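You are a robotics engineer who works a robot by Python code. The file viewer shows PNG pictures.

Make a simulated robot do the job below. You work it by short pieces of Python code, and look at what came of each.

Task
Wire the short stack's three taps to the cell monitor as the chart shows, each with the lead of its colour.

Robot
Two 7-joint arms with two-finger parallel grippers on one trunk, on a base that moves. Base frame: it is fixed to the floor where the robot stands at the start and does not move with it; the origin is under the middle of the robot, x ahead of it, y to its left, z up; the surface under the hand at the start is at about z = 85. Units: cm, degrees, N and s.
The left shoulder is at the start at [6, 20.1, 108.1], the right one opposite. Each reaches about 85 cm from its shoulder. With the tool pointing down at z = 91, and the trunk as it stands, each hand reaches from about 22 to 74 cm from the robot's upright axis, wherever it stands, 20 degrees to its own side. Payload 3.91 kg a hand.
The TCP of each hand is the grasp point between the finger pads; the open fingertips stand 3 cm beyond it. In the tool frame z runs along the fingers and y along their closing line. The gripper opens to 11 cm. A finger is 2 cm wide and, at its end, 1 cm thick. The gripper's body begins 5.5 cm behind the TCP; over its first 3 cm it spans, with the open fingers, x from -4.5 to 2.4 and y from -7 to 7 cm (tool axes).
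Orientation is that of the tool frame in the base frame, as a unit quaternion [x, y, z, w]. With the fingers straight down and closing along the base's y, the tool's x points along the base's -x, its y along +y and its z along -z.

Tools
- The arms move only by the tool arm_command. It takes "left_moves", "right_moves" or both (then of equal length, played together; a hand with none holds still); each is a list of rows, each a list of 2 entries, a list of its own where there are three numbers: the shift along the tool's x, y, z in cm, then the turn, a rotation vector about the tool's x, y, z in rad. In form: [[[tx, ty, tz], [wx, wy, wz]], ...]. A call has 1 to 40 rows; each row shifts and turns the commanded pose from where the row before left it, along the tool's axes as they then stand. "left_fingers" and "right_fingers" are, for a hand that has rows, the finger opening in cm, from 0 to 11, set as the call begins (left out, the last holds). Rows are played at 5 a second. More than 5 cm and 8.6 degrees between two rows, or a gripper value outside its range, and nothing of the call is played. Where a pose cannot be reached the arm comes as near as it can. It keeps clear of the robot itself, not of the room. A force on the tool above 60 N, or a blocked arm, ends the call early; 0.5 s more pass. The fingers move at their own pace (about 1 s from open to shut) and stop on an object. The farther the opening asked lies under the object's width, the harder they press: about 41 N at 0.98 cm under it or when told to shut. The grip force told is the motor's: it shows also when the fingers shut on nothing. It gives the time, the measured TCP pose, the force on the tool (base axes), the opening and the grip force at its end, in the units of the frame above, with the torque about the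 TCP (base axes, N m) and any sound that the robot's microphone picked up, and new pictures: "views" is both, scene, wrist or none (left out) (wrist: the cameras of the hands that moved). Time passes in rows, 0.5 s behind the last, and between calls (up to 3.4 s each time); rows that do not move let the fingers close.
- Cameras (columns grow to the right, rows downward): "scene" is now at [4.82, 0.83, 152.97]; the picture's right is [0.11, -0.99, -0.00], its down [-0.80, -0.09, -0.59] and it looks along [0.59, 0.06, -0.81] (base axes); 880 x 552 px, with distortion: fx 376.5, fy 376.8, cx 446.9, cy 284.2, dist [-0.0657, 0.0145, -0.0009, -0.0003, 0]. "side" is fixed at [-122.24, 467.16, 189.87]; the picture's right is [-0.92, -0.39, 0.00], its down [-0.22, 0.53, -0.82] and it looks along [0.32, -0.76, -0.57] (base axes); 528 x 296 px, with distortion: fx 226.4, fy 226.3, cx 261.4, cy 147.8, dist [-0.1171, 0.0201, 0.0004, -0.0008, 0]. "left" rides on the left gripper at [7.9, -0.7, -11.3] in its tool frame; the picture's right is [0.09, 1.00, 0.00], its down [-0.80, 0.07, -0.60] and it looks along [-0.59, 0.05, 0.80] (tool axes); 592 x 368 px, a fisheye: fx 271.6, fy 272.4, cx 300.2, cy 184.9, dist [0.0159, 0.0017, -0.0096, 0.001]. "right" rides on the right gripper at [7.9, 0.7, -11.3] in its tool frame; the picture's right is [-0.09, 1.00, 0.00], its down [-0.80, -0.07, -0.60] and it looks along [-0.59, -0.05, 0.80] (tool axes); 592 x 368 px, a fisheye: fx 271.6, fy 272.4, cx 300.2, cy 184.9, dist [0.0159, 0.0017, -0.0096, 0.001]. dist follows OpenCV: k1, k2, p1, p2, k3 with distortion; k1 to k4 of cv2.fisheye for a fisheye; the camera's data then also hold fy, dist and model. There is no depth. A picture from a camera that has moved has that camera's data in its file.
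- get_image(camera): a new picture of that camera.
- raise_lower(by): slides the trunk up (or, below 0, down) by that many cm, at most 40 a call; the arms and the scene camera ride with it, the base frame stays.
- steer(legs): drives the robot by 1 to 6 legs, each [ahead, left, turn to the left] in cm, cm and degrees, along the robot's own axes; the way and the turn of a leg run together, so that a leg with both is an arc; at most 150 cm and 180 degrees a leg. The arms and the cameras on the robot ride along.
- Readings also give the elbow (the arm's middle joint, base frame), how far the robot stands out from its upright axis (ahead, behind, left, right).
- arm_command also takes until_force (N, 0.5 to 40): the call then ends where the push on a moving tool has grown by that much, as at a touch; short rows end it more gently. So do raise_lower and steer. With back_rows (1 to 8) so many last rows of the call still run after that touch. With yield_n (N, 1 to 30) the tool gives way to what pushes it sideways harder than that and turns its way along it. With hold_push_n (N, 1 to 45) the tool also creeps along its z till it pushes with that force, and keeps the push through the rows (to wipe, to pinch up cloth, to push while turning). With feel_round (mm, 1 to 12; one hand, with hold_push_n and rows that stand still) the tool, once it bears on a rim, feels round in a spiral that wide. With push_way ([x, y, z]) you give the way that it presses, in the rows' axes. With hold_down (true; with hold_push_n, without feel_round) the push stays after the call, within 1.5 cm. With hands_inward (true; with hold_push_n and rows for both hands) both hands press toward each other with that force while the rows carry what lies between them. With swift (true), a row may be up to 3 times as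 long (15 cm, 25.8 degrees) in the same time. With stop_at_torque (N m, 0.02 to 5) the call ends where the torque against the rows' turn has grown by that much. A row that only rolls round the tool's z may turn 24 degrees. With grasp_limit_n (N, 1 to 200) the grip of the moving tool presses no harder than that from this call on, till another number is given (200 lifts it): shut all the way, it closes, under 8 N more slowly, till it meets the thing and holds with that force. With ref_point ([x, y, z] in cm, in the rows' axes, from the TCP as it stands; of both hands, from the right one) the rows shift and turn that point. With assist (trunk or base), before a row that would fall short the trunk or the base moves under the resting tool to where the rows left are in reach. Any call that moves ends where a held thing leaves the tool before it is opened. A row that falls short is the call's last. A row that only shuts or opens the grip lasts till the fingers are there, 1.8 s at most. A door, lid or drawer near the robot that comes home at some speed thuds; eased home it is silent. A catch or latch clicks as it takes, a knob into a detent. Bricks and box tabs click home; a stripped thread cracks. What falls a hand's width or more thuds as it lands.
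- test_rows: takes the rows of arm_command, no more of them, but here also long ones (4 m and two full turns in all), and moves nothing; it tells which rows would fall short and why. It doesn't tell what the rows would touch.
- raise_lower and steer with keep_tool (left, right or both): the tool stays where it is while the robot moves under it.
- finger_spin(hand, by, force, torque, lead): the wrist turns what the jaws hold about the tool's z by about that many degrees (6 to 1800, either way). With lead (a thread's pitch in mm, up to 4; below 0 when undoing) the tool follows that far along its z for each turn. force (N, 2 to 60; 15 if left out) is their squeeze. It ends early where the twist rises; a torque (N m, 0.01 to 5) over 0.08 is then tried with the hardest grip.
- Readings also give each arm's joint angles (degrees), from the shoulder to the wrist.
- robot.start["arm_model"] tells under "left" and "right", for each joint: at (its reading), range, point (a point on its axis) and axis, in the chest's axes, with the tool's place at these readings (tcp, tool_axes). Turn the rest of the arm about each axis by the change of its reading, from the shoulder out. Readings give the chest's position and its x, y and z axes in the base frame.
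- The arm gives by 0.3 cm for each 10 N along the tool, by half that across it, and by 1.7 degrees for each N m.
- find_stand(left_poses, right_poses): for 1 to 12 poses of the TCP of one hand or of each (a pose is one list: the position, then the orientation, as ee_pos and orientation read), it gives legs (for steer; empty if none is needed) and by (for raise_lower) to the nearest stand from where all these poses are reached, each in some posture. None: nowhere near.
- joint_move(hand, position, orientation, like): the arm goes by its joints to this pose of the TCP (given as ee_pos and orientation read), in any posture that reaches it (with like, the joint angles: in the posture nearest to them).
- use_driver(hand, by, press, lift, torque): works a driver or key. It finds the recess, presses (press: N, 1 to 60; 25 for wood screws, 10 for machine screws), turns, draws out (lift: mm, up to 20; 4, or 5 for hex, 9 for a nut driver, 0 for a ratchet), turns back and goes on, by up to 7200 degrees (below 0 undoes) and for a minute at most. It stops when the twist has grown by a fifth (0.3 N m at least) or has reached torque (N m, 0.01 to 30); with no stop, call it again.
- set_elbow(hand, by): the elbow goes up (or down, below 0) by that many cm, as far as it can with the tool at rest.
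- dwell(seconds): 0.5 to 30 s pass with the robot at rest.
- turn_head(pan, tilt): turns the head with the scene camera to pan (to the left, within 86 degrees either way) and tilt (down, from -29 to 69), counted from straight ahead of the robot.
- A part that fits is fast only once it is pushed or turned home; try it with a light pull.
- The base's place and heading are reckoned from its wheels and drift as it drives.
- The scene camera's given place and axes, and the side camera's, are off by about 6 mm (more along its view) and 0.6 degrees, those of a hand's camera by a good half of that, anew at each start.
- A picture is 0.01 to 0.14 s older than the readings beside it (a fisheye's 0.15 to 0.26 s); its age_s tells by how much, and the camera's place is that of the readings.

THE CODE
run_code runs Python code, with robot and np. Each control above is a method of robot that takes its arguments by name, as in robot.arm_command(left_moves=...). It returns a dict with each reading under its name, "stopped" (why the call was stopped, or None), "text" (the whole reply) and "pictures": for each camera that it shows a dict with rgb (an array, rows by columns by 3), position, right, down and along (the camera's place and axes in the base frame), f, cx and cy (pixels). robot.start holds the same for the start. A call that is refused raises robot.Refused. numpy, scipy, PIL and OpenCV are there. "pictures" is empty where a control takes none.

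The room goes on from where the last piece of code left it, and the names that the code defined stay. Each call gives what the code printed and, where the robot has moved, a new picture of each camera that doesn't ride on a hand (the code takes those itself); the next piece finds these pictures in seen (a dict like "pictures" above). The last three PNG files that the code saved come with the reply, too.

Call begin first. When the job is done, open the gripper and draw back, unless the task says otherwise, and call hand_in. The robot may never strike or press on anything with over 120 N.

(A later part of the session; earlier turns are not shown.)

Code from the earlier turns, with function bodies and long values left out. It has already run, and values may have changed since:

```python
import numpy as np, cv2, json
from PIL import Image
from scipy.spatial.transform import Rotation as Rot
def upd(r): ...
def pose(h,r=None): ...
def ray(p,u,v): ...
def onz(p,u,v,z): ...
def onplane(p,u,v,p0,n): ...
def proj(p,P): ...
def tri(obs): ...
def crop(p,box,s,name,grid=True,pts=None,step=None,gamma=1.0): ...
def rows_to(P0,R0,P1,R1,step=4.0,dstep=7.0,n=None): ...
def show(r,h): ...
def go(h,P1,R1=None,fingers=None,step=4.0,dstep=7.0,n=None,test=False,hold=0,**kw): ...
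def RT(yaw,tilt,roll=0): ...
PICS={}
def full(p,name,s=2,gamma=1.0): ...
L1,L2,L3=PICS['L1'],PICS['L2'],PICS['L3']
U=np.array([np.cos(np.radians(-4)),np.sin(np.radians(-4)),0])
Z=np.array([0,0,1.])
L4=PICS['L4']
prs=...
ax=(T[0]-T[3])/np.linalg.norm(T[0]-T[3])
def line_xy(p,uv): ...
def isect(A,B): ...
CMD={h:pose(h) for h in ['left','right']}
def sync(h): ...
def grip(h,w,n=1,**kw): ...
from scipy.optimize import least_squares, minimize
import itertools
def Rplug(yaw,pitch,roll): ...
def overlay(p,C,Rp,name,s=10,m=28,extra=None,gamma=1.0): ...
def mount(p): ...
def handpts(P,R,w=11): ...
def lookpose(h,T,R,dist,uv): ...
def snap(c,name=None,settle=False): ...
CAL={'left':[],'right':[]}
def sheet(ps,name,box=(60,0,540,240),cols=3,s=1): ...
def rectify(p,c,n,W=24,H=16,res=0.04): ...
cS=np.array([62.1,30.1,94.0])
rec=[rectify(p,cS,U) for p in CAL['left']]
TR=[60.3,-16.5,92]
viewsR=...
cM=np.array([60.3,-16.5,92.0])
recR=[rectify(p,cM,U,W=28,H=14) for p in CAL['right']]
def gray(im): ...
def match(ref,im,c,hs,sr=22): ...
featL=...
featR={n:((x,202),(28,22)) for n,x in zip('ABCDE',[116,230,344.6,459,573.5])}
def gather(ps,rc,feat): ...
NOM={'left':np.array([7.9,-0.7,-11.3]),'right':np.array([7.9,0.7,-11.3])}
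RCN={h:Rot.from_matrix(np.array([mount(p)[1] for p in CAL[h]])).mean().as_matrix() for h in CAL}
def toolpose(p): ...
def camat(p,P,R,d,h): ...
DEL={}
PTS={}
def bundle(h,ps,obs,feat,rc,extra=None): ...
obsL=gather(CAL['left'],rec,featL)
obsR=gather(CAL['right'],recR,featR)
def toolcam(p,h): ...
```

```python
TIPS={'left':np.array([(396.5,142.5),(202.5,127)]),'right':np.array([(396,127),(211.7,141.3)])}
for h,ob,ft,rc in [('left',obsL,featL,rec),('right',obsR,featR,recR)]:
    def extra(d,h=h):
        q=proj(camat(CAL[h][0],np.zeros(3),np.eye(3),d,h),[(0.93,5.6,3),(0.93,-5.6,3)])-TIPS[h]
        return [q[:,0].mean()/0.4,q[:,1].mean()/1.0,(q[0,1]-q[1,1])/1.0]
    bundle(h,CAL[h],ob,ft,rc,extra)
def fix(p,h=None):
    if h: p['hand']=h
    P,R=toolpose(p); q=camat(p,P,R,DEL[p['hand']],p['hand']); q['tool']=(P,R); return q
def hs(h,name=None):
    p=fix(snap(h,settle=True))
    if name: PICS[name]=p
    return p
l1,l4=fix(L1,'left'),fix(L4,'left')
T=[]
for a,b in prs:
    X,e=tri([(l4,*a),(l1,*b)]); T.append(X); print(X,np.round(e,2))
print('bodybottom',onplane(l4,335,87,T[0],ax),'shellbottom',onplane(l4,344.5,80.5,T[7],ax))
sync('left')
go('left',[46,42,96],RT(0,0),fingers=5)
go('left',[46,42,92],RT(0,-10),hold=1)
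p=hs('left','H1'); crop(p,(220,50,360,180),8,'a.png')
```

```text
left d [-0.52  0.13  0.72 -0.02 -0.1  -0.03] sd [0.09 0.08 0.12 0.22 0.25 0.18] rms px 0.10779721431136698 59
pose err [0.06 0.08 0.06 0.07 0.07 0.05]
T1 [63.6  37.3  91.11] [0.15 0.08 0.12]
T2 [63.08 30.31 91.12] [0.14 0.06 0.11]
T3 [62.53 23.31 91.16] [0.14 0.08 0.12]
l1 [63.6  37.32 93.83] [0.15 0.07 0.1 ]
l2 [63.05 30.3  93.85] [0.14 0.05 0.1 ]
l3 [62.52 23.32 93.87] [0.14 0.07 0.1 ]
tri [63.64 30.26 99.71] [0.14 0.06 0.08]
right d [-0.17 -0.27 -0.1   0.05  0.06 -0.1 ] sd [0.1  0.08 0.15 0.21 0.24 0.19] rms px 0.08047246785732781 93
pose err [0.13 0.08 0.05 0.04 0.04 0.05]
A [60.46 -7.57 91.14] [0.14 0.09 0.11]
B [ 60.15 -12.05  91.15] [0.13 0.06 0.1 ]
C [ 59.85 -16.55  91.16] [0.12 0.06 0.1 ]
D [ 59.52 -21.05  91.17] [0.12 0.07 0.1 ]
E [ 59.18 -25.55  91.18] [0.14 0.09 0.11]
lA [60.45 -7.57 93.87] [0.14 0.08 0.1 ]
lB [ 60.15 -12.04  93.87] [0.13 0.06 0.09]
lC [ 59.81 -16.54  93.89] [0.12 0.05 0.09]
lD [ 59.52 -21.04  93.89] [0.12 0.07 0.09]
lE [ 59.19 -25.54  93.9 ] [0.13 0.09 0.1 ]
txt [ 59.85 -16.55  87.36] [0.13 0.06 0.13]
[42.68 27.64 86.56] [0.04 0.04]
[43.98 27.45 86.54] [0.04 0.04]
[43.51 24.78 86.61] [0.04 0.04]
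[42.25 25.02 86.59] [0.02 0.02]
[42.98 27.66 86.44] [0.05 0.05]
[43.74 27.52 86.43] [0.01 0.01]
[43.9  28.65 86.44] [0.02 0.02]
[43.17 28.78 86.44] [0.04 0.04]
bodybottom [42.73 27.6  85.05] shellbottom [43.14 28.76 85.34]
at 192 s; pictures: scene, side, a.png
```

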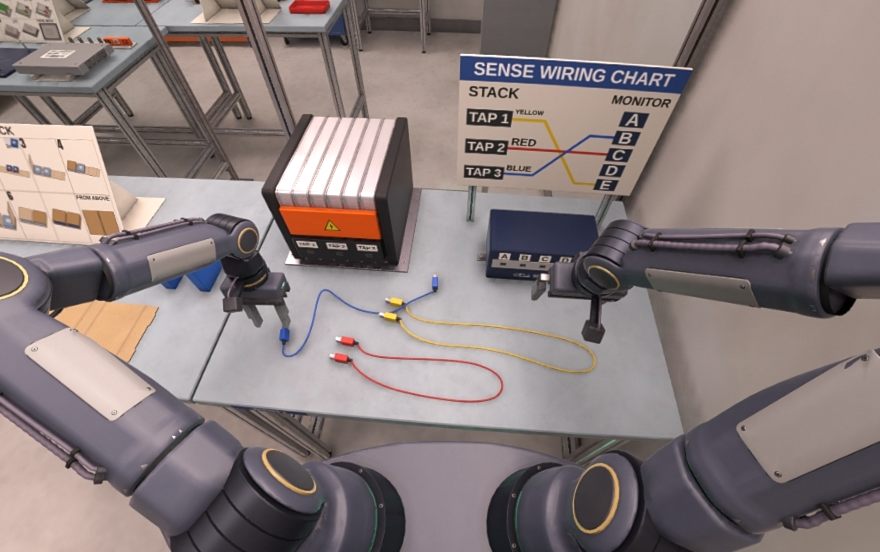

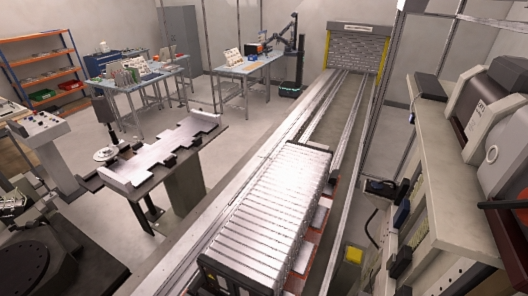

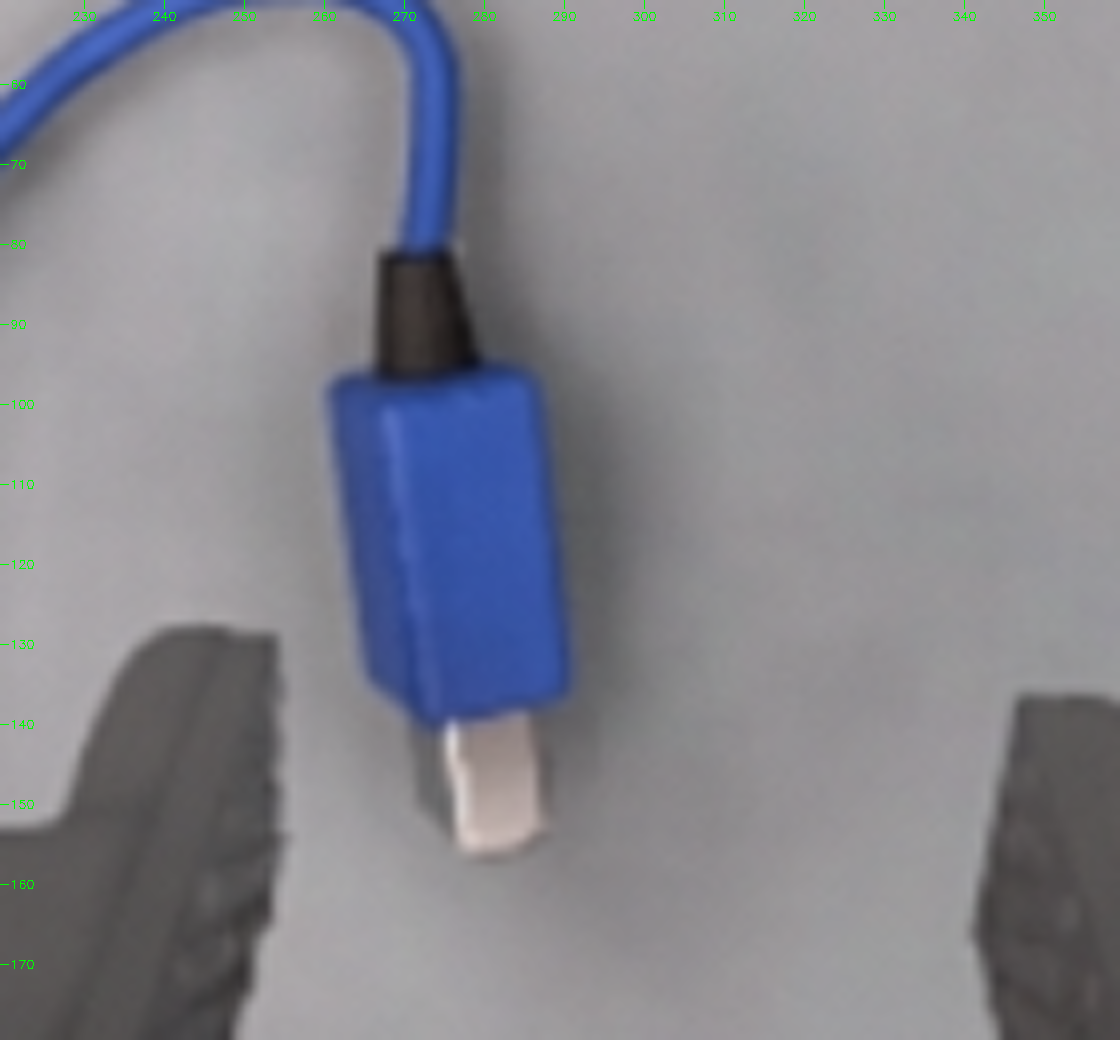

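```python
BX,BY,BZ,SX,SY,SZ=1.38,0.8,0.66,2.55,0.6,0.39
BODY=np.array(list(itertools.product([-BX,BX],[-BY,BY],[-BZ,BZ])))
SHELL=np.array(list(itertools.product([BX,SX],[-SY,SY],[-SZ,SZ])))
def cpt(k):
    # 'b+-+' body corner ; 's+-+' shell corner ; or explicit tuple
    if not isinstance(k,str): return np.array(k,float)
    s=[{'+':1,'-':-1,'0':0}[c] for c in k[1:]]
    if k[0]=='b': return np.array([BX*s[0],BY*s[1],BZ*s[2]])
    return np.array([SX if s[0]>0 else BX,SY*s[1],SZ*s[2]])
def fitplug(obs,C0,ypr0,table=True,pitch_sd=4,verbose=True):
    def res(x):
        R=Rplug(*x[3:]); out=[]
        for p,k,uv in obs: out+=list(proj(p,x[:3]+R@cpt(k))[0]-uv)
        if table: out.append(((x[:3]+BODY@R.T)[:,2].min()-85.0)/0.05)
        out.append((x[4]-ypr0[1])/pitch_sd)
        return np.array(out)
    s=least_squares(res,np.r_[C0,ypr0])
    if verbose: print('fit',s.x,'rms',np.sqrt(np.mean(s.fun**2)).round(2))
    return s.x[:3],Rplug(*s.x[3:]),s.x[3:]
p=PICS['H1']
ob=[(p,'b-++',(267.5,99)),(p,'b-+-',(286.7,96.3)),(p,'b++-',(291.2,136.5)),(p,'b+++',(272.5,140.7)),(p,'b--+',(260.3,97.3)),(p,'b+-+',(265.3,134.5)),(p,'s+++',(276.5,155)),(p,'s++-',(287.7,153)),(p,'s+-+',(272,150))]
C,Rp,ypr=fitplug(ob,[44,40,86],[10,0,65]); overlay(p,C,Rp,'a.png')
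def Agrasp(Rp,alpha,xlead,depth,cam='cable'):
    # tool pose in the plug frame, for the grip on the shell. up = plug +y
    e1,up=np.array([1.,0,0]),np.array([0,1.,0]); a=np.radians(alpha)
    z=-np.cos(a)*up-np.sin(a)*e1; xn=np.cos(a)*e1-np.sin(a)*up   # xn: across the finger, toward the nose
    corner=np.array([xlead,-depth,0]); tip=corner+0.97*xn; P=tip-3*z
    x=xn if cam=='nose' else -xn
    return P,np.stack([x,np.cross(z,x),z],1)
def Bgrasp(beta,xlead,zlead):
    b=np.radians(beta); R=RT(0,beta)
    tip=np.array([xlead,0,zlead])+0.97*R[:,0]
    return tip-3*R[:,2],R
def comp(C,R,G): return C+R@G[0],R@G[1]
def tippts(P,R,w): return P+np.array([(x,y*(w/2+t),3) for x in(-.97,.97) for y in(-1,1) for t in(0,1)])@R.T
GA=Agrasp(Rp,10,1.55,0.1)
PA,RA=comp(C,Rp,GA); print(PA,tippts(PA,RA,1.8)[:,2].min(),handpts(PA,RA,1.8).max(0),handpts(PA,RA,1.8).min(0))
print(go('left',PA,RA,test=True)['text'])
```

```text
fit [44.21 40.39 86.02  9.82  1.92 68.1 ] rms 0.46
[47.1  41.91 88.41] 84.78894339269378 [ 55.3   55.2  110.92] [37.17 37.46 84.78]
every row is in reach
at 192 s; pictures: scene, side, a.png
```

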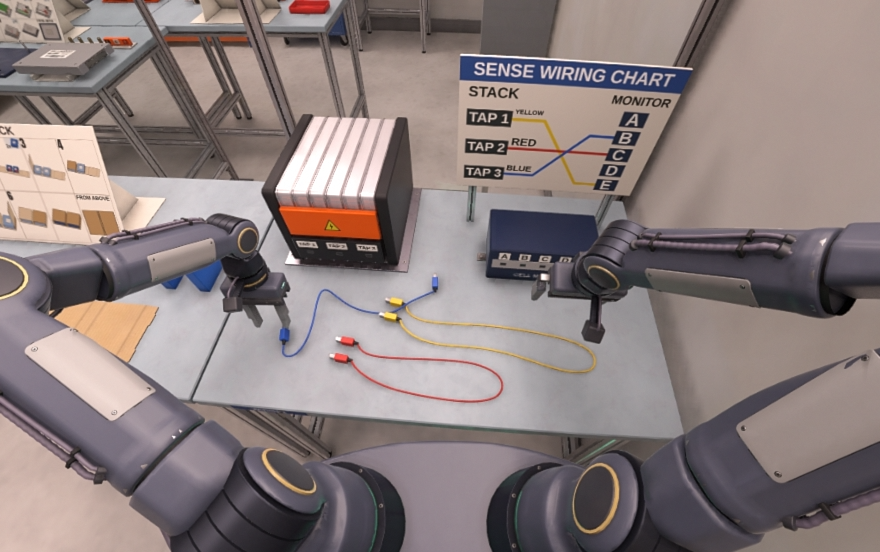

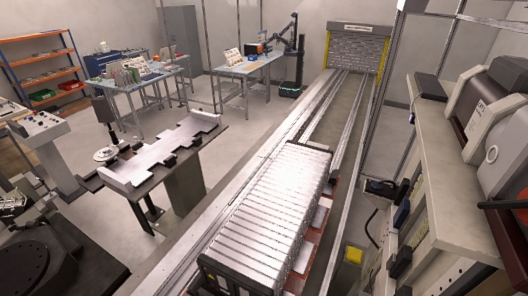

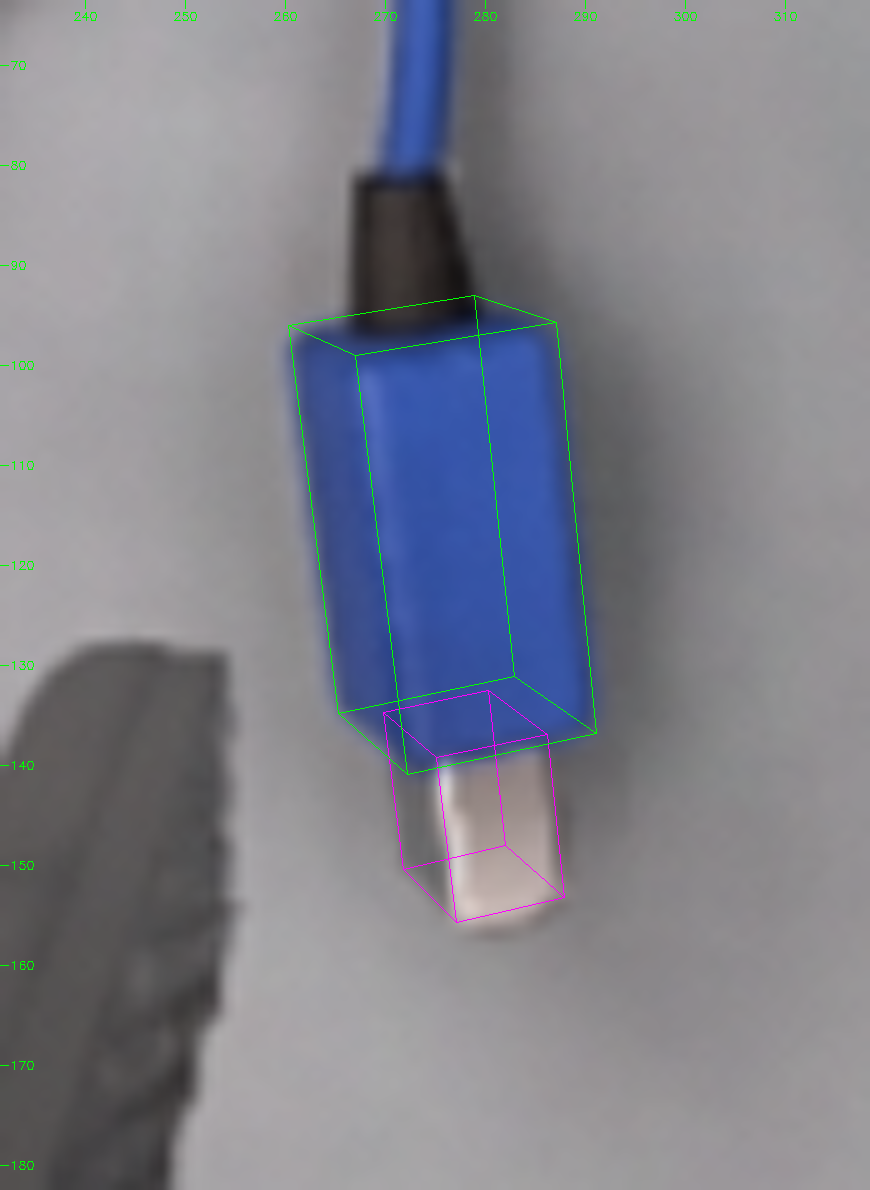

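```python
def settle_to(h,P,R,step=0.6,**kw):
    # move by the difference to the measured pose
    r=upd(robot.dwell(seconds=0.5)); sync(h); return go(h,P,R,step=step,hold=1,**kw)
Rg_=Rplug(ypr[0],0,78)
Cs=C+Rp@[2.0,0,0]-Rg_@[2.0,0,0]
GA=Agrasp(Rg_,3,1.6,0.3)
PA,RA=comp(Cs,Rg_,GA); print(PA,tippts(PA,RA,1.9)[:,2].min())
r=go('left',PA-2.5*RA[:,2],RA,fingers=1.9,step=1.5,hold=3); show(r,'left')
r=settle_to('left',PA,RA,until_force=4); show(r,'left')
p=hs('left','H2'); overlay(p,C,Rp,'a.png',m=35,s=8)
print((p['tool'][0]-PA))
```

```text
[46.8  41.4  88.54] 85.15295874140155
left pos [46.64, 42.02, 90.99] q [-0.084, 0.99, -0.107, -0.02] F [0.2, 0.5, -1.1] M [-0.03, 0.02, 0.02] w 1.94 gf 0.0 stopped None t 194.7
left pos [46.95, 41.28, 88.62] q [-0.085, 0.991, -0.104, -0.018] F [-0.1, 0.4, 0.2] M [0.05, 0.0, 0.0] w 1.94 gf 0.1 stopped None t 196.6
[ 0.13 -0.09  0.15]
at 197 s; pictures: scene, side, a.png
```

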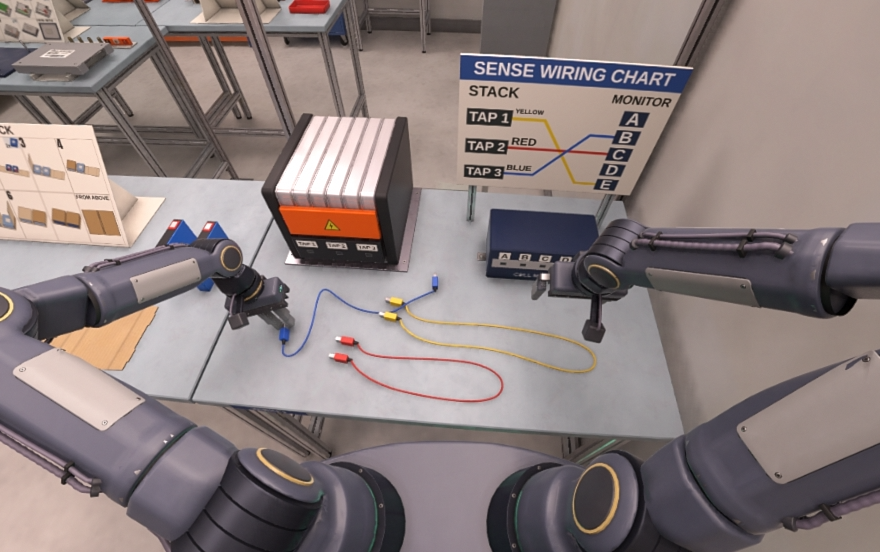

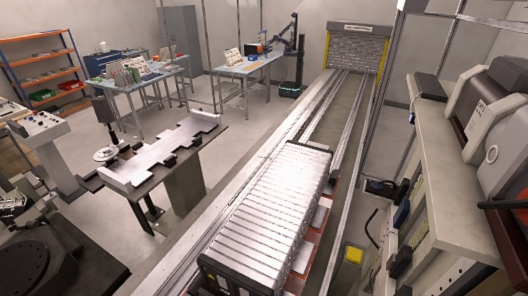

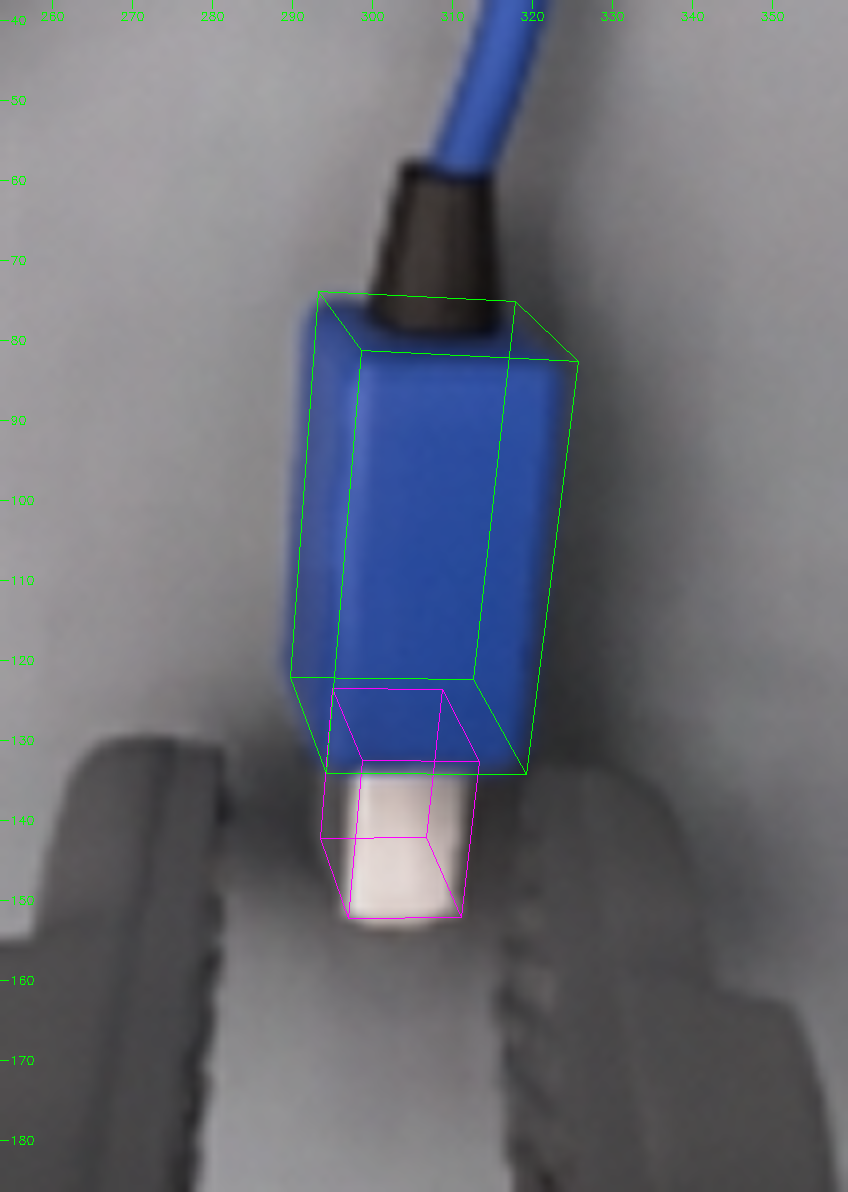

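```python
def nudge(h,d,**kw):
    P,R=CMD[h]; return go(h,P+np.array(d,float),R,**kw)
r=nudge('left',PA-p['tool'][0],step=0.1,hold=1,until_force=4); show(r,'left')
r=grip('left',0,grasp_limit_n=30); r=grip('left',0,n=2); show(r,'left')
r=nudge('left',[0,0,3],step=1,hold=1); show(r,'left')
p=hs('left','H3')
def relpose(P,R,C,Rp): return R.T@(C-P),R.T@Rp
inA=relpose(PA,RA,Cs,Rg_)
overlay(p,*comp(*p['tool'],inA),'a.png',m=35,s=8)
```

```text
left pos [46.69, 41.42, 88.58] q [-0.084, 0.991, -0.104, -0.018] F [-0.6, 0.4, 0.0] M [-0.01, 0.02, 0.0] w 1.94 gf 0.0 stopped None t 198.3
left pos [46.71, 41.41, 88.57] q [-0.085, 0.991, -0.105, -0.021] F [-0.4, 0.0, 0.3] M [0.0, 0.0, -0.02] w 0.7 gf 24.6 stopped None t 200.8
left pos [46.89, 41.58, 91.58] q [-0.085, 0.991, -0.105, -0.021] F [-0.2, -0.1, -0.2] M [-0.02, 0.0, -0.03] w 0.7 gf 24.9 stopped None t 201.8
at 202 s; pictures: scene, side, a.png
```

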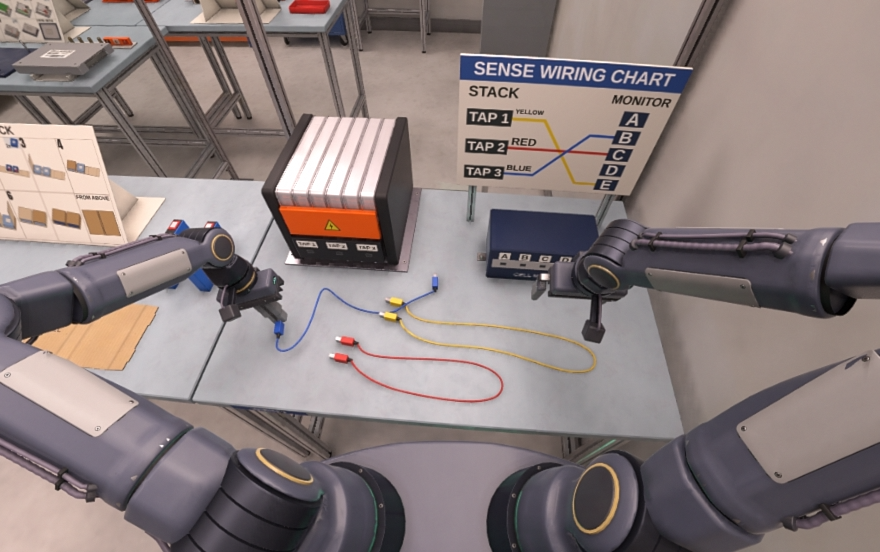

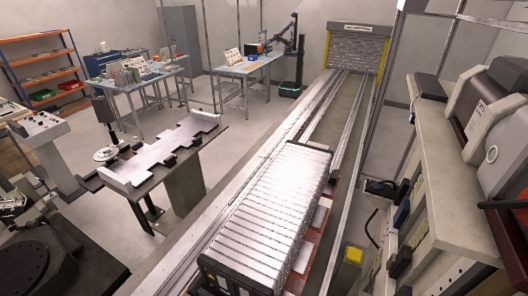

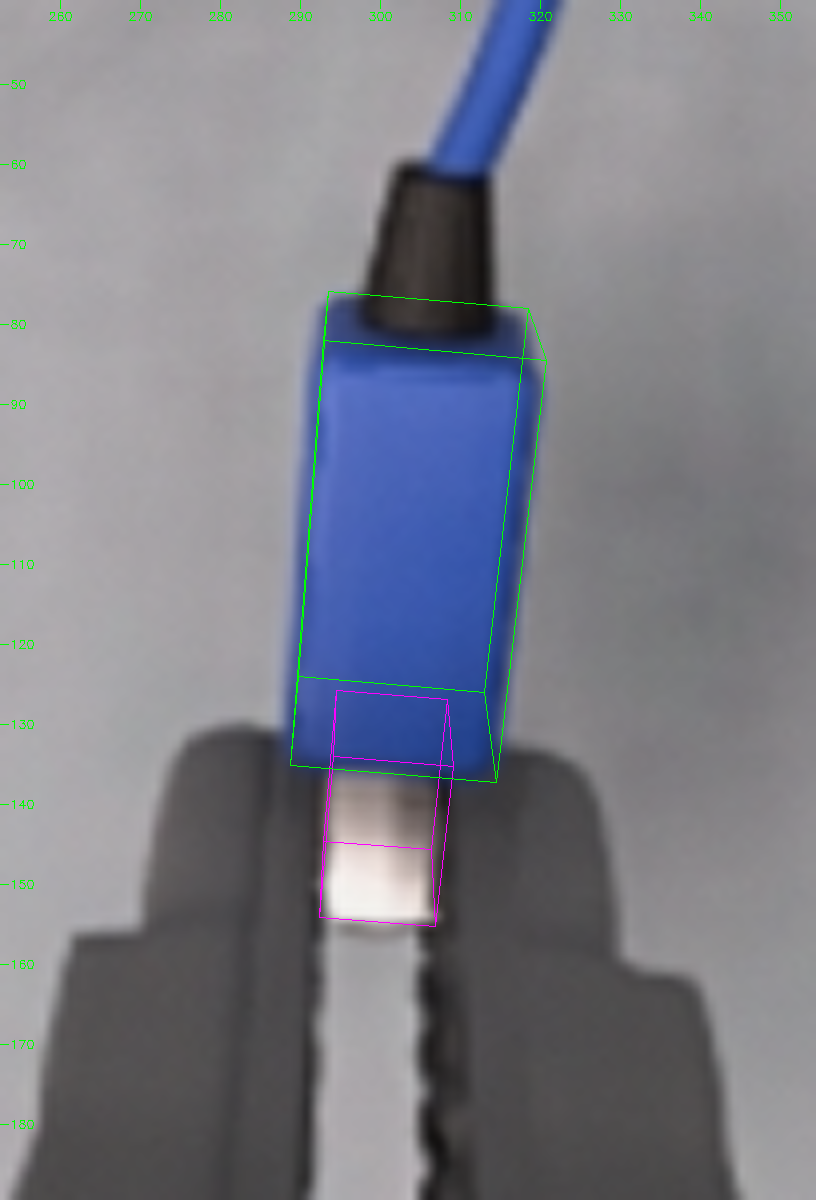

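```python
def toolfor(C,Rp,rel):
    R=Rp@rel[1].T; return C-R@rel[0],R
CT=np.array([45,8,100.]); RTp=Rplug(-4,0,45)
PA2,RA2=toolfor(CT,RTp,inA)
print(go('left',PA2,RA2,test=True)['text'])
sync('left')
r=go('left',[47,36,99],step=2)
r=go('left',PA2,RA2,step=2,hold=2); show(r,'left'); print(r['left_joint angles'],r['left_elbow'])
GB=Bgrasp(35,1.0,-0.3)
PB,RB=comp(CT,RTp,GB); print(PB,handpts(PB,RB,3).min(0))
sync('right')
print(go('right',PB-5*RB[:,2],RB,test=True)['text'])
print(go('right',PB,RB,test=True)['text'])
```

```text
every row is in reach
left pos [47.78, 9.53, 101.74] q [0.041, 0.925, -0.377, -0.035] F [0.8, -0.3, 1.3] M [-0.01, -0.01, -0.04] w 0.7 gf 24.8 stopped None t 207.7
[38.5, 60.5, 63.0, 101.6, -35.6, 49.3, 28.6] [31.7, 48.16, 123.58]
[ 43.41   6.98 101.13] [ 25.4  -10.11  97.22]
every row is in reach
every row is in reach
at 208 s; pictures: scene, side
```

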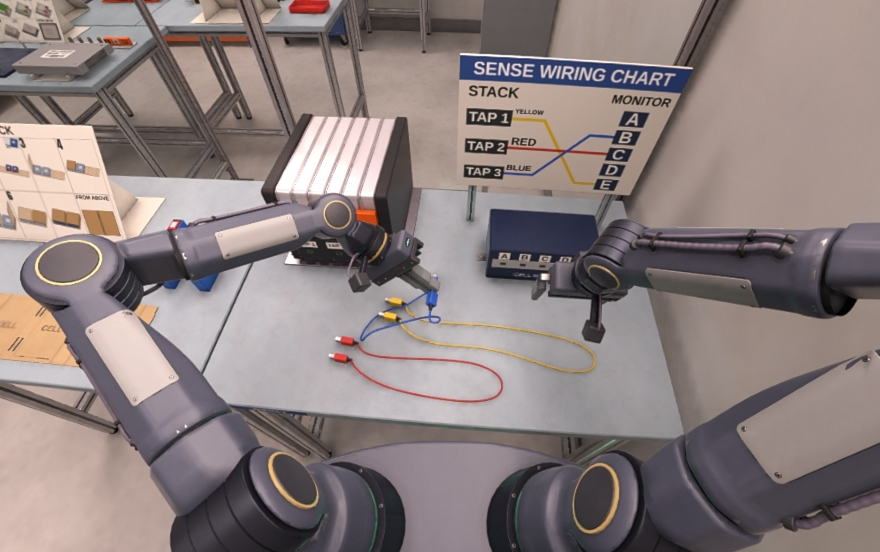

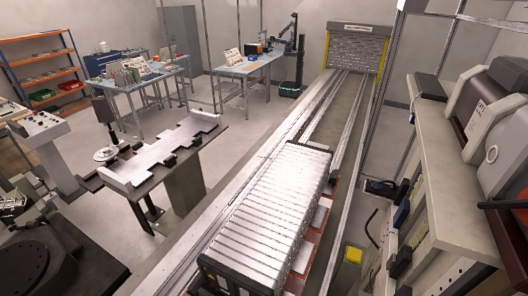

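```python
pre=PB+3.5*RTp[:,2]-1.5*RTp[:,0]
r=go('right',pre+4*RTp[:,2],RB,fingers=3.4,step=2.5)
r=go('right',pre,RB,step=1.5,hold=2,until_force=5); show(r,'right')
pa=hs('left','H4a'); pb=hs('right','H4b')
Cn,Rn=comp(*pa['tool'],inA)
overlay(pb,Cn,Rn,'a.png',m=35,s=9); full(pb,'b.png'); full(pa,'c.png')
```

```text
right pos [41.61, 4.47, 103.6] q [0.144, 0.877, 0.355, 0.29] F [-0.2, 0.2, 0.0] M [0.0, 0.03, 0.0] w 3.38 gf 0.1 stopped None t 212.3
at 213 s; pictures: scene, side, a.png, b.png, c.png
```

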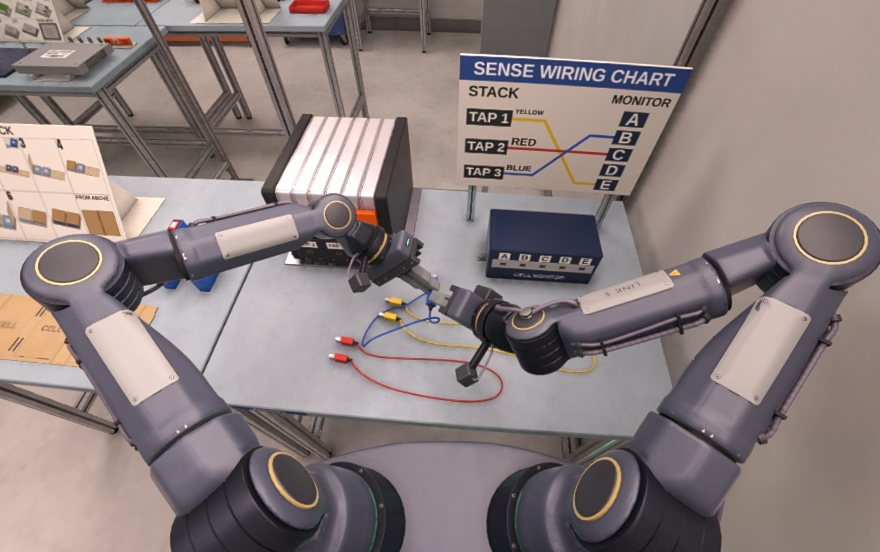

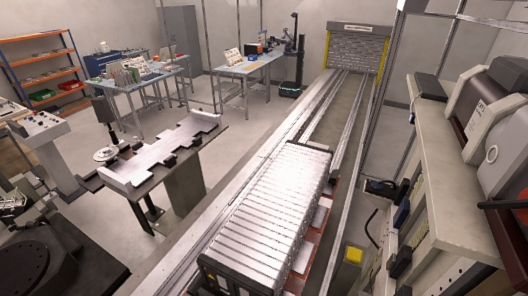

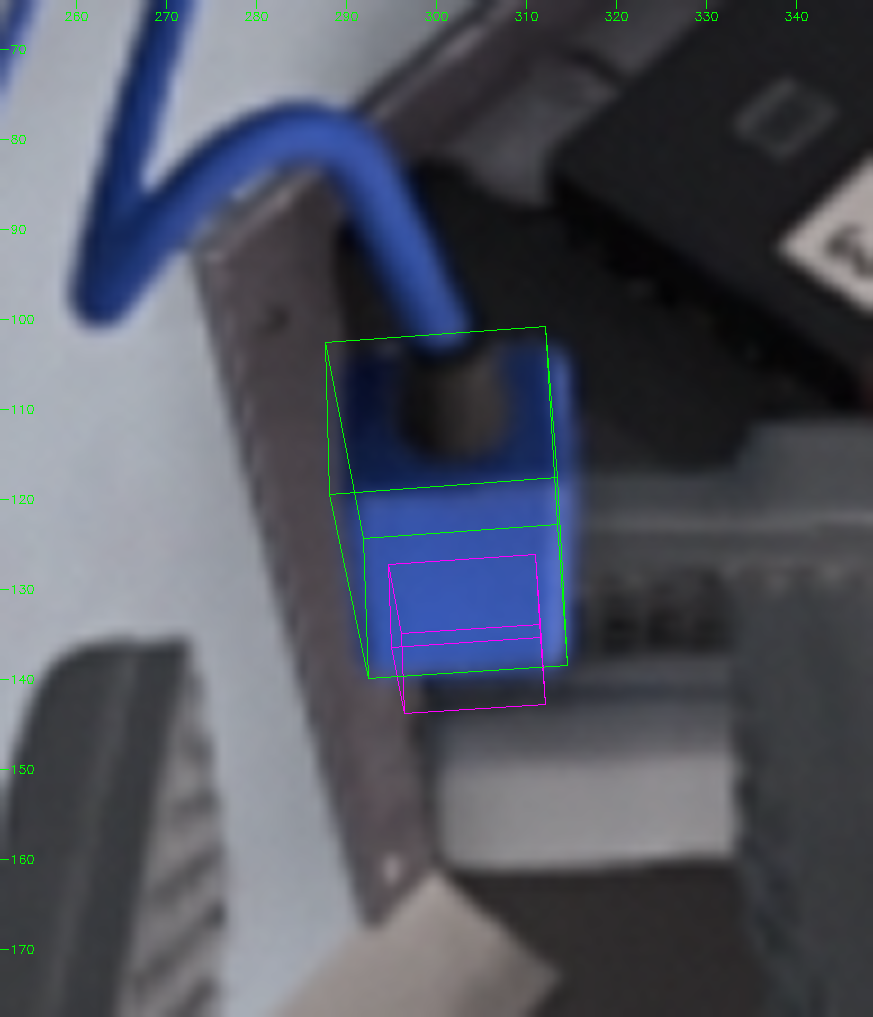

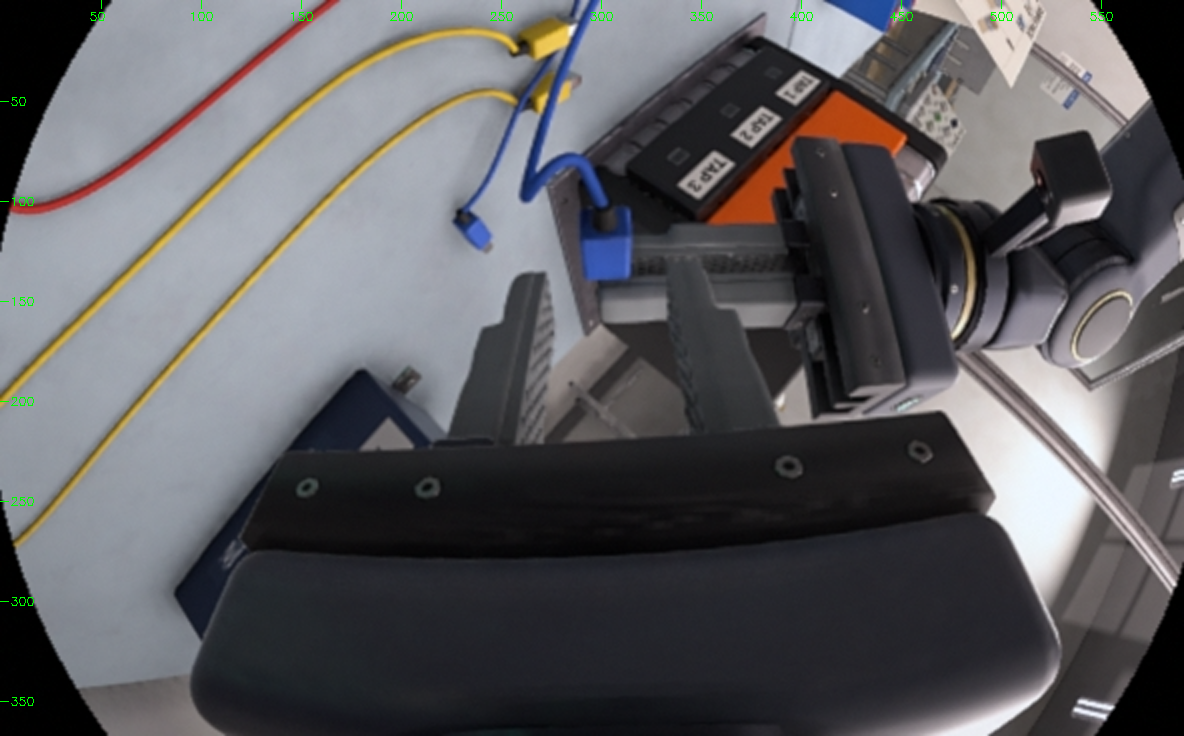

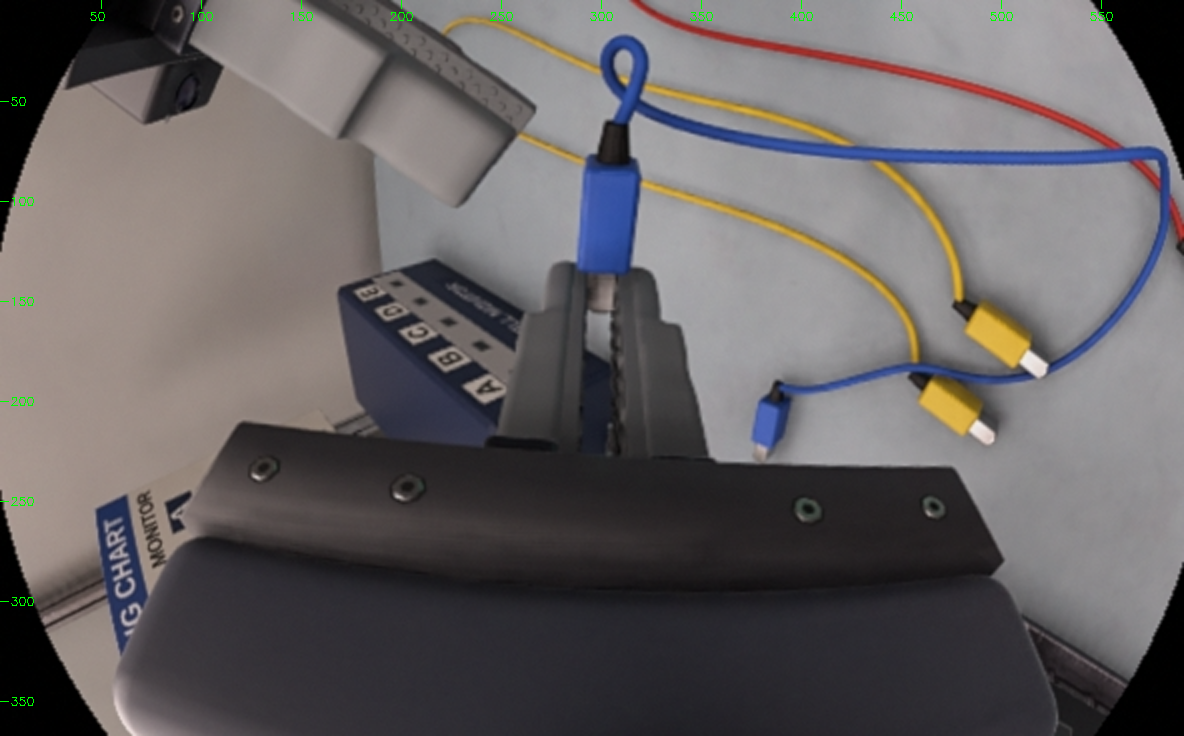

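```python
Cn=Cn+0.09*Rn[:,1]
PB,RB=comp(Cn,Rn,GB)
r=settle_to('right',PB,RB,step=0.6,until_force=4); show(r,'right')
pa=hs('left','H5a'); pb=hs('right','H5b')
print('err in plug frame',Rn.T@(pb['tool'][0]-PB))
overlay(pb,Cn,Rn,'a.png',m=40,s=8); crop(pa,(180,0,420,200),5,'b.png')
```

```text
right pos [43.41, 6.99, 100.95] q [0.145, 0.875, 0.359, 0.29] F [0.5, -0.3, -0.2] M [0.0, 0.04, -0.02] w 3.38 gf 0.0 stopped None t 215.8
err in plug frame [ 0.12 -0.09 -0.11]
at 217 s; pictures: scene, side, a.png, b.png
```

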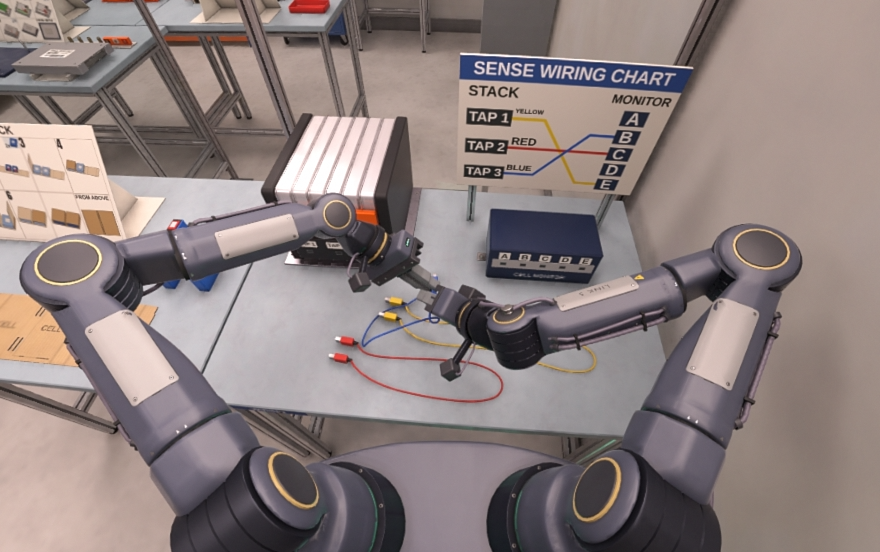

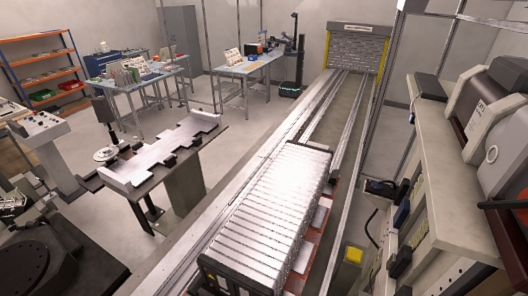

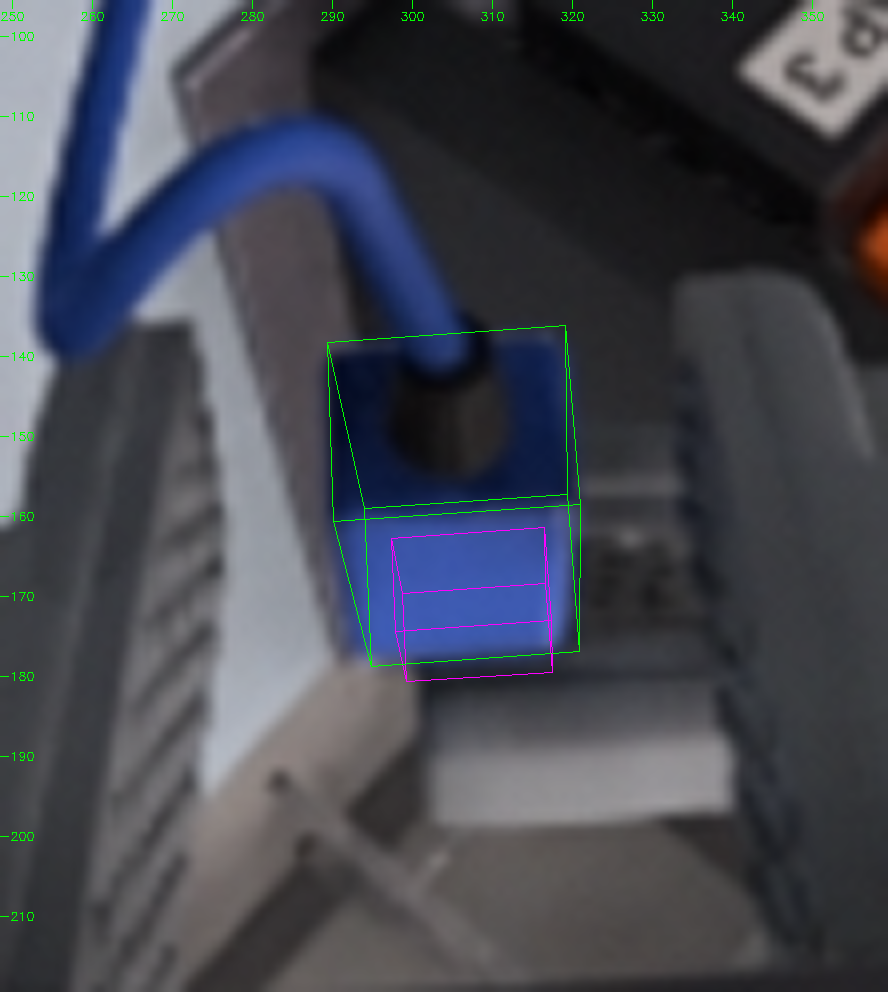

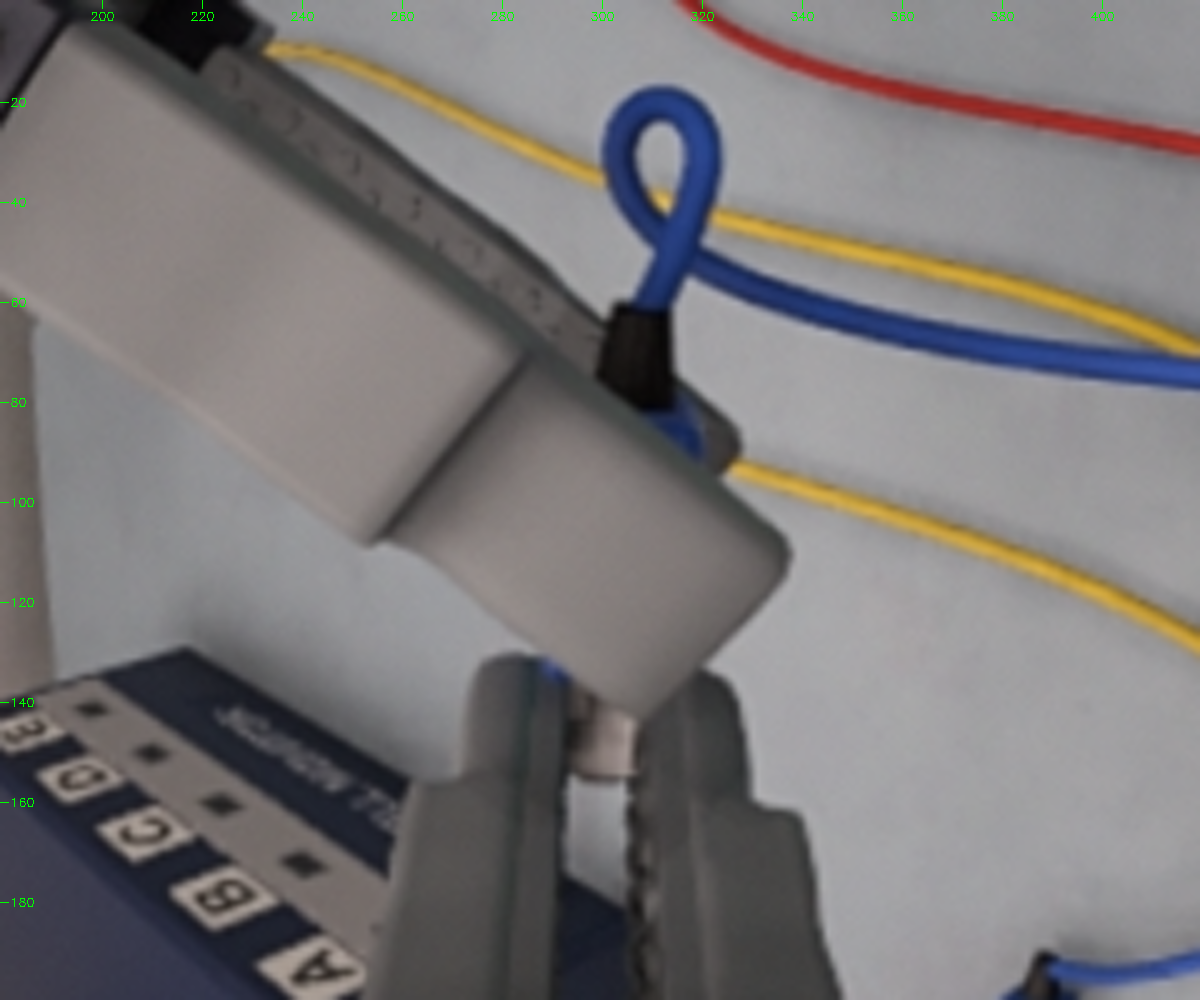

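```python
r=nudge('right',Rn@[-0.2,0,0.1],step=0.15,hold=1)
r=grip('right',0,grasp_limit_n=200); r=grip('right',0,n=2); show(r,'right'); show(r,'left')
pa=hs('left','H6a'); pb=hs('right','H6b')
inB=relpose(*pb['tool'],*comp(*pa['tool'],inA)); print(inB, relpose(*GB,np.zeros(3),np.eye(3)))
if r['right_grip_width']>1.2:
    r=grip('left',2.6,n=3); 
    r=nudge('left',Rn@[2.0,0.5,0],step=0.7,hold=1); show(r,'right'); show(r,'left')
    pa=hs('left','H7a'); pb=hs('right','H7b')
    overlay(pb,*comp(*pb['tool'],inB),'a.png',m=40,s=8); overlay(pa,*comp(*pb['tool'],inB),'b.png',m=40,s=8)
```

```text
right pos [43.14, 6.77, 101.17] q [0.147, 0.876, 0.357, 0.29] F [-0.3, -0.7, -0.7] M [0.02, 0.04, -0.04] w 1.58 gf 41.1 stopped None t 218.8
left pos [47.79, 9.57, 101.77] q [0.041, 0.925, -0.377, -0.035] F [-0.4, -0.1, 0.7] M [0.0, -0.02, 0.01] w 0.69 gf 24.8 stopped None t 218.8
(array([-0.38,  0.04,  2.33]), array([[-0.82,  0.  , -0.57],
       [ 0.01,  1.  , -0.  ],
       [ 0.57, -0.01, -0.82]])) (array([-0.32,  0.  ,  2.18]), array([[-0.82,  0.  , -0.57],
       [ 0.  ,  1.  ,  0.  ],
       [ 0.57,  0.  , -0.82]]))
right pos [43.16, 6.82, 101.13] q [0.144, 0.875, 0.359, 0.291] F [1.0, 0.1, 1.2] M [-0.01, 0.01, -0.03] w 1.58 gf 40.5 stopped None t 222.0
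left pos [49.65, 9.74, 102.1] q [0.041, 0.924, -0.379, -0.036] F [-0.5, 0.1, -0.5] M [0.01, 0.02, -0.04] w 2.58 gf 0.0 stopped None t 222.0
at 223 s; pictures: scene, side, a.png, b.png
```

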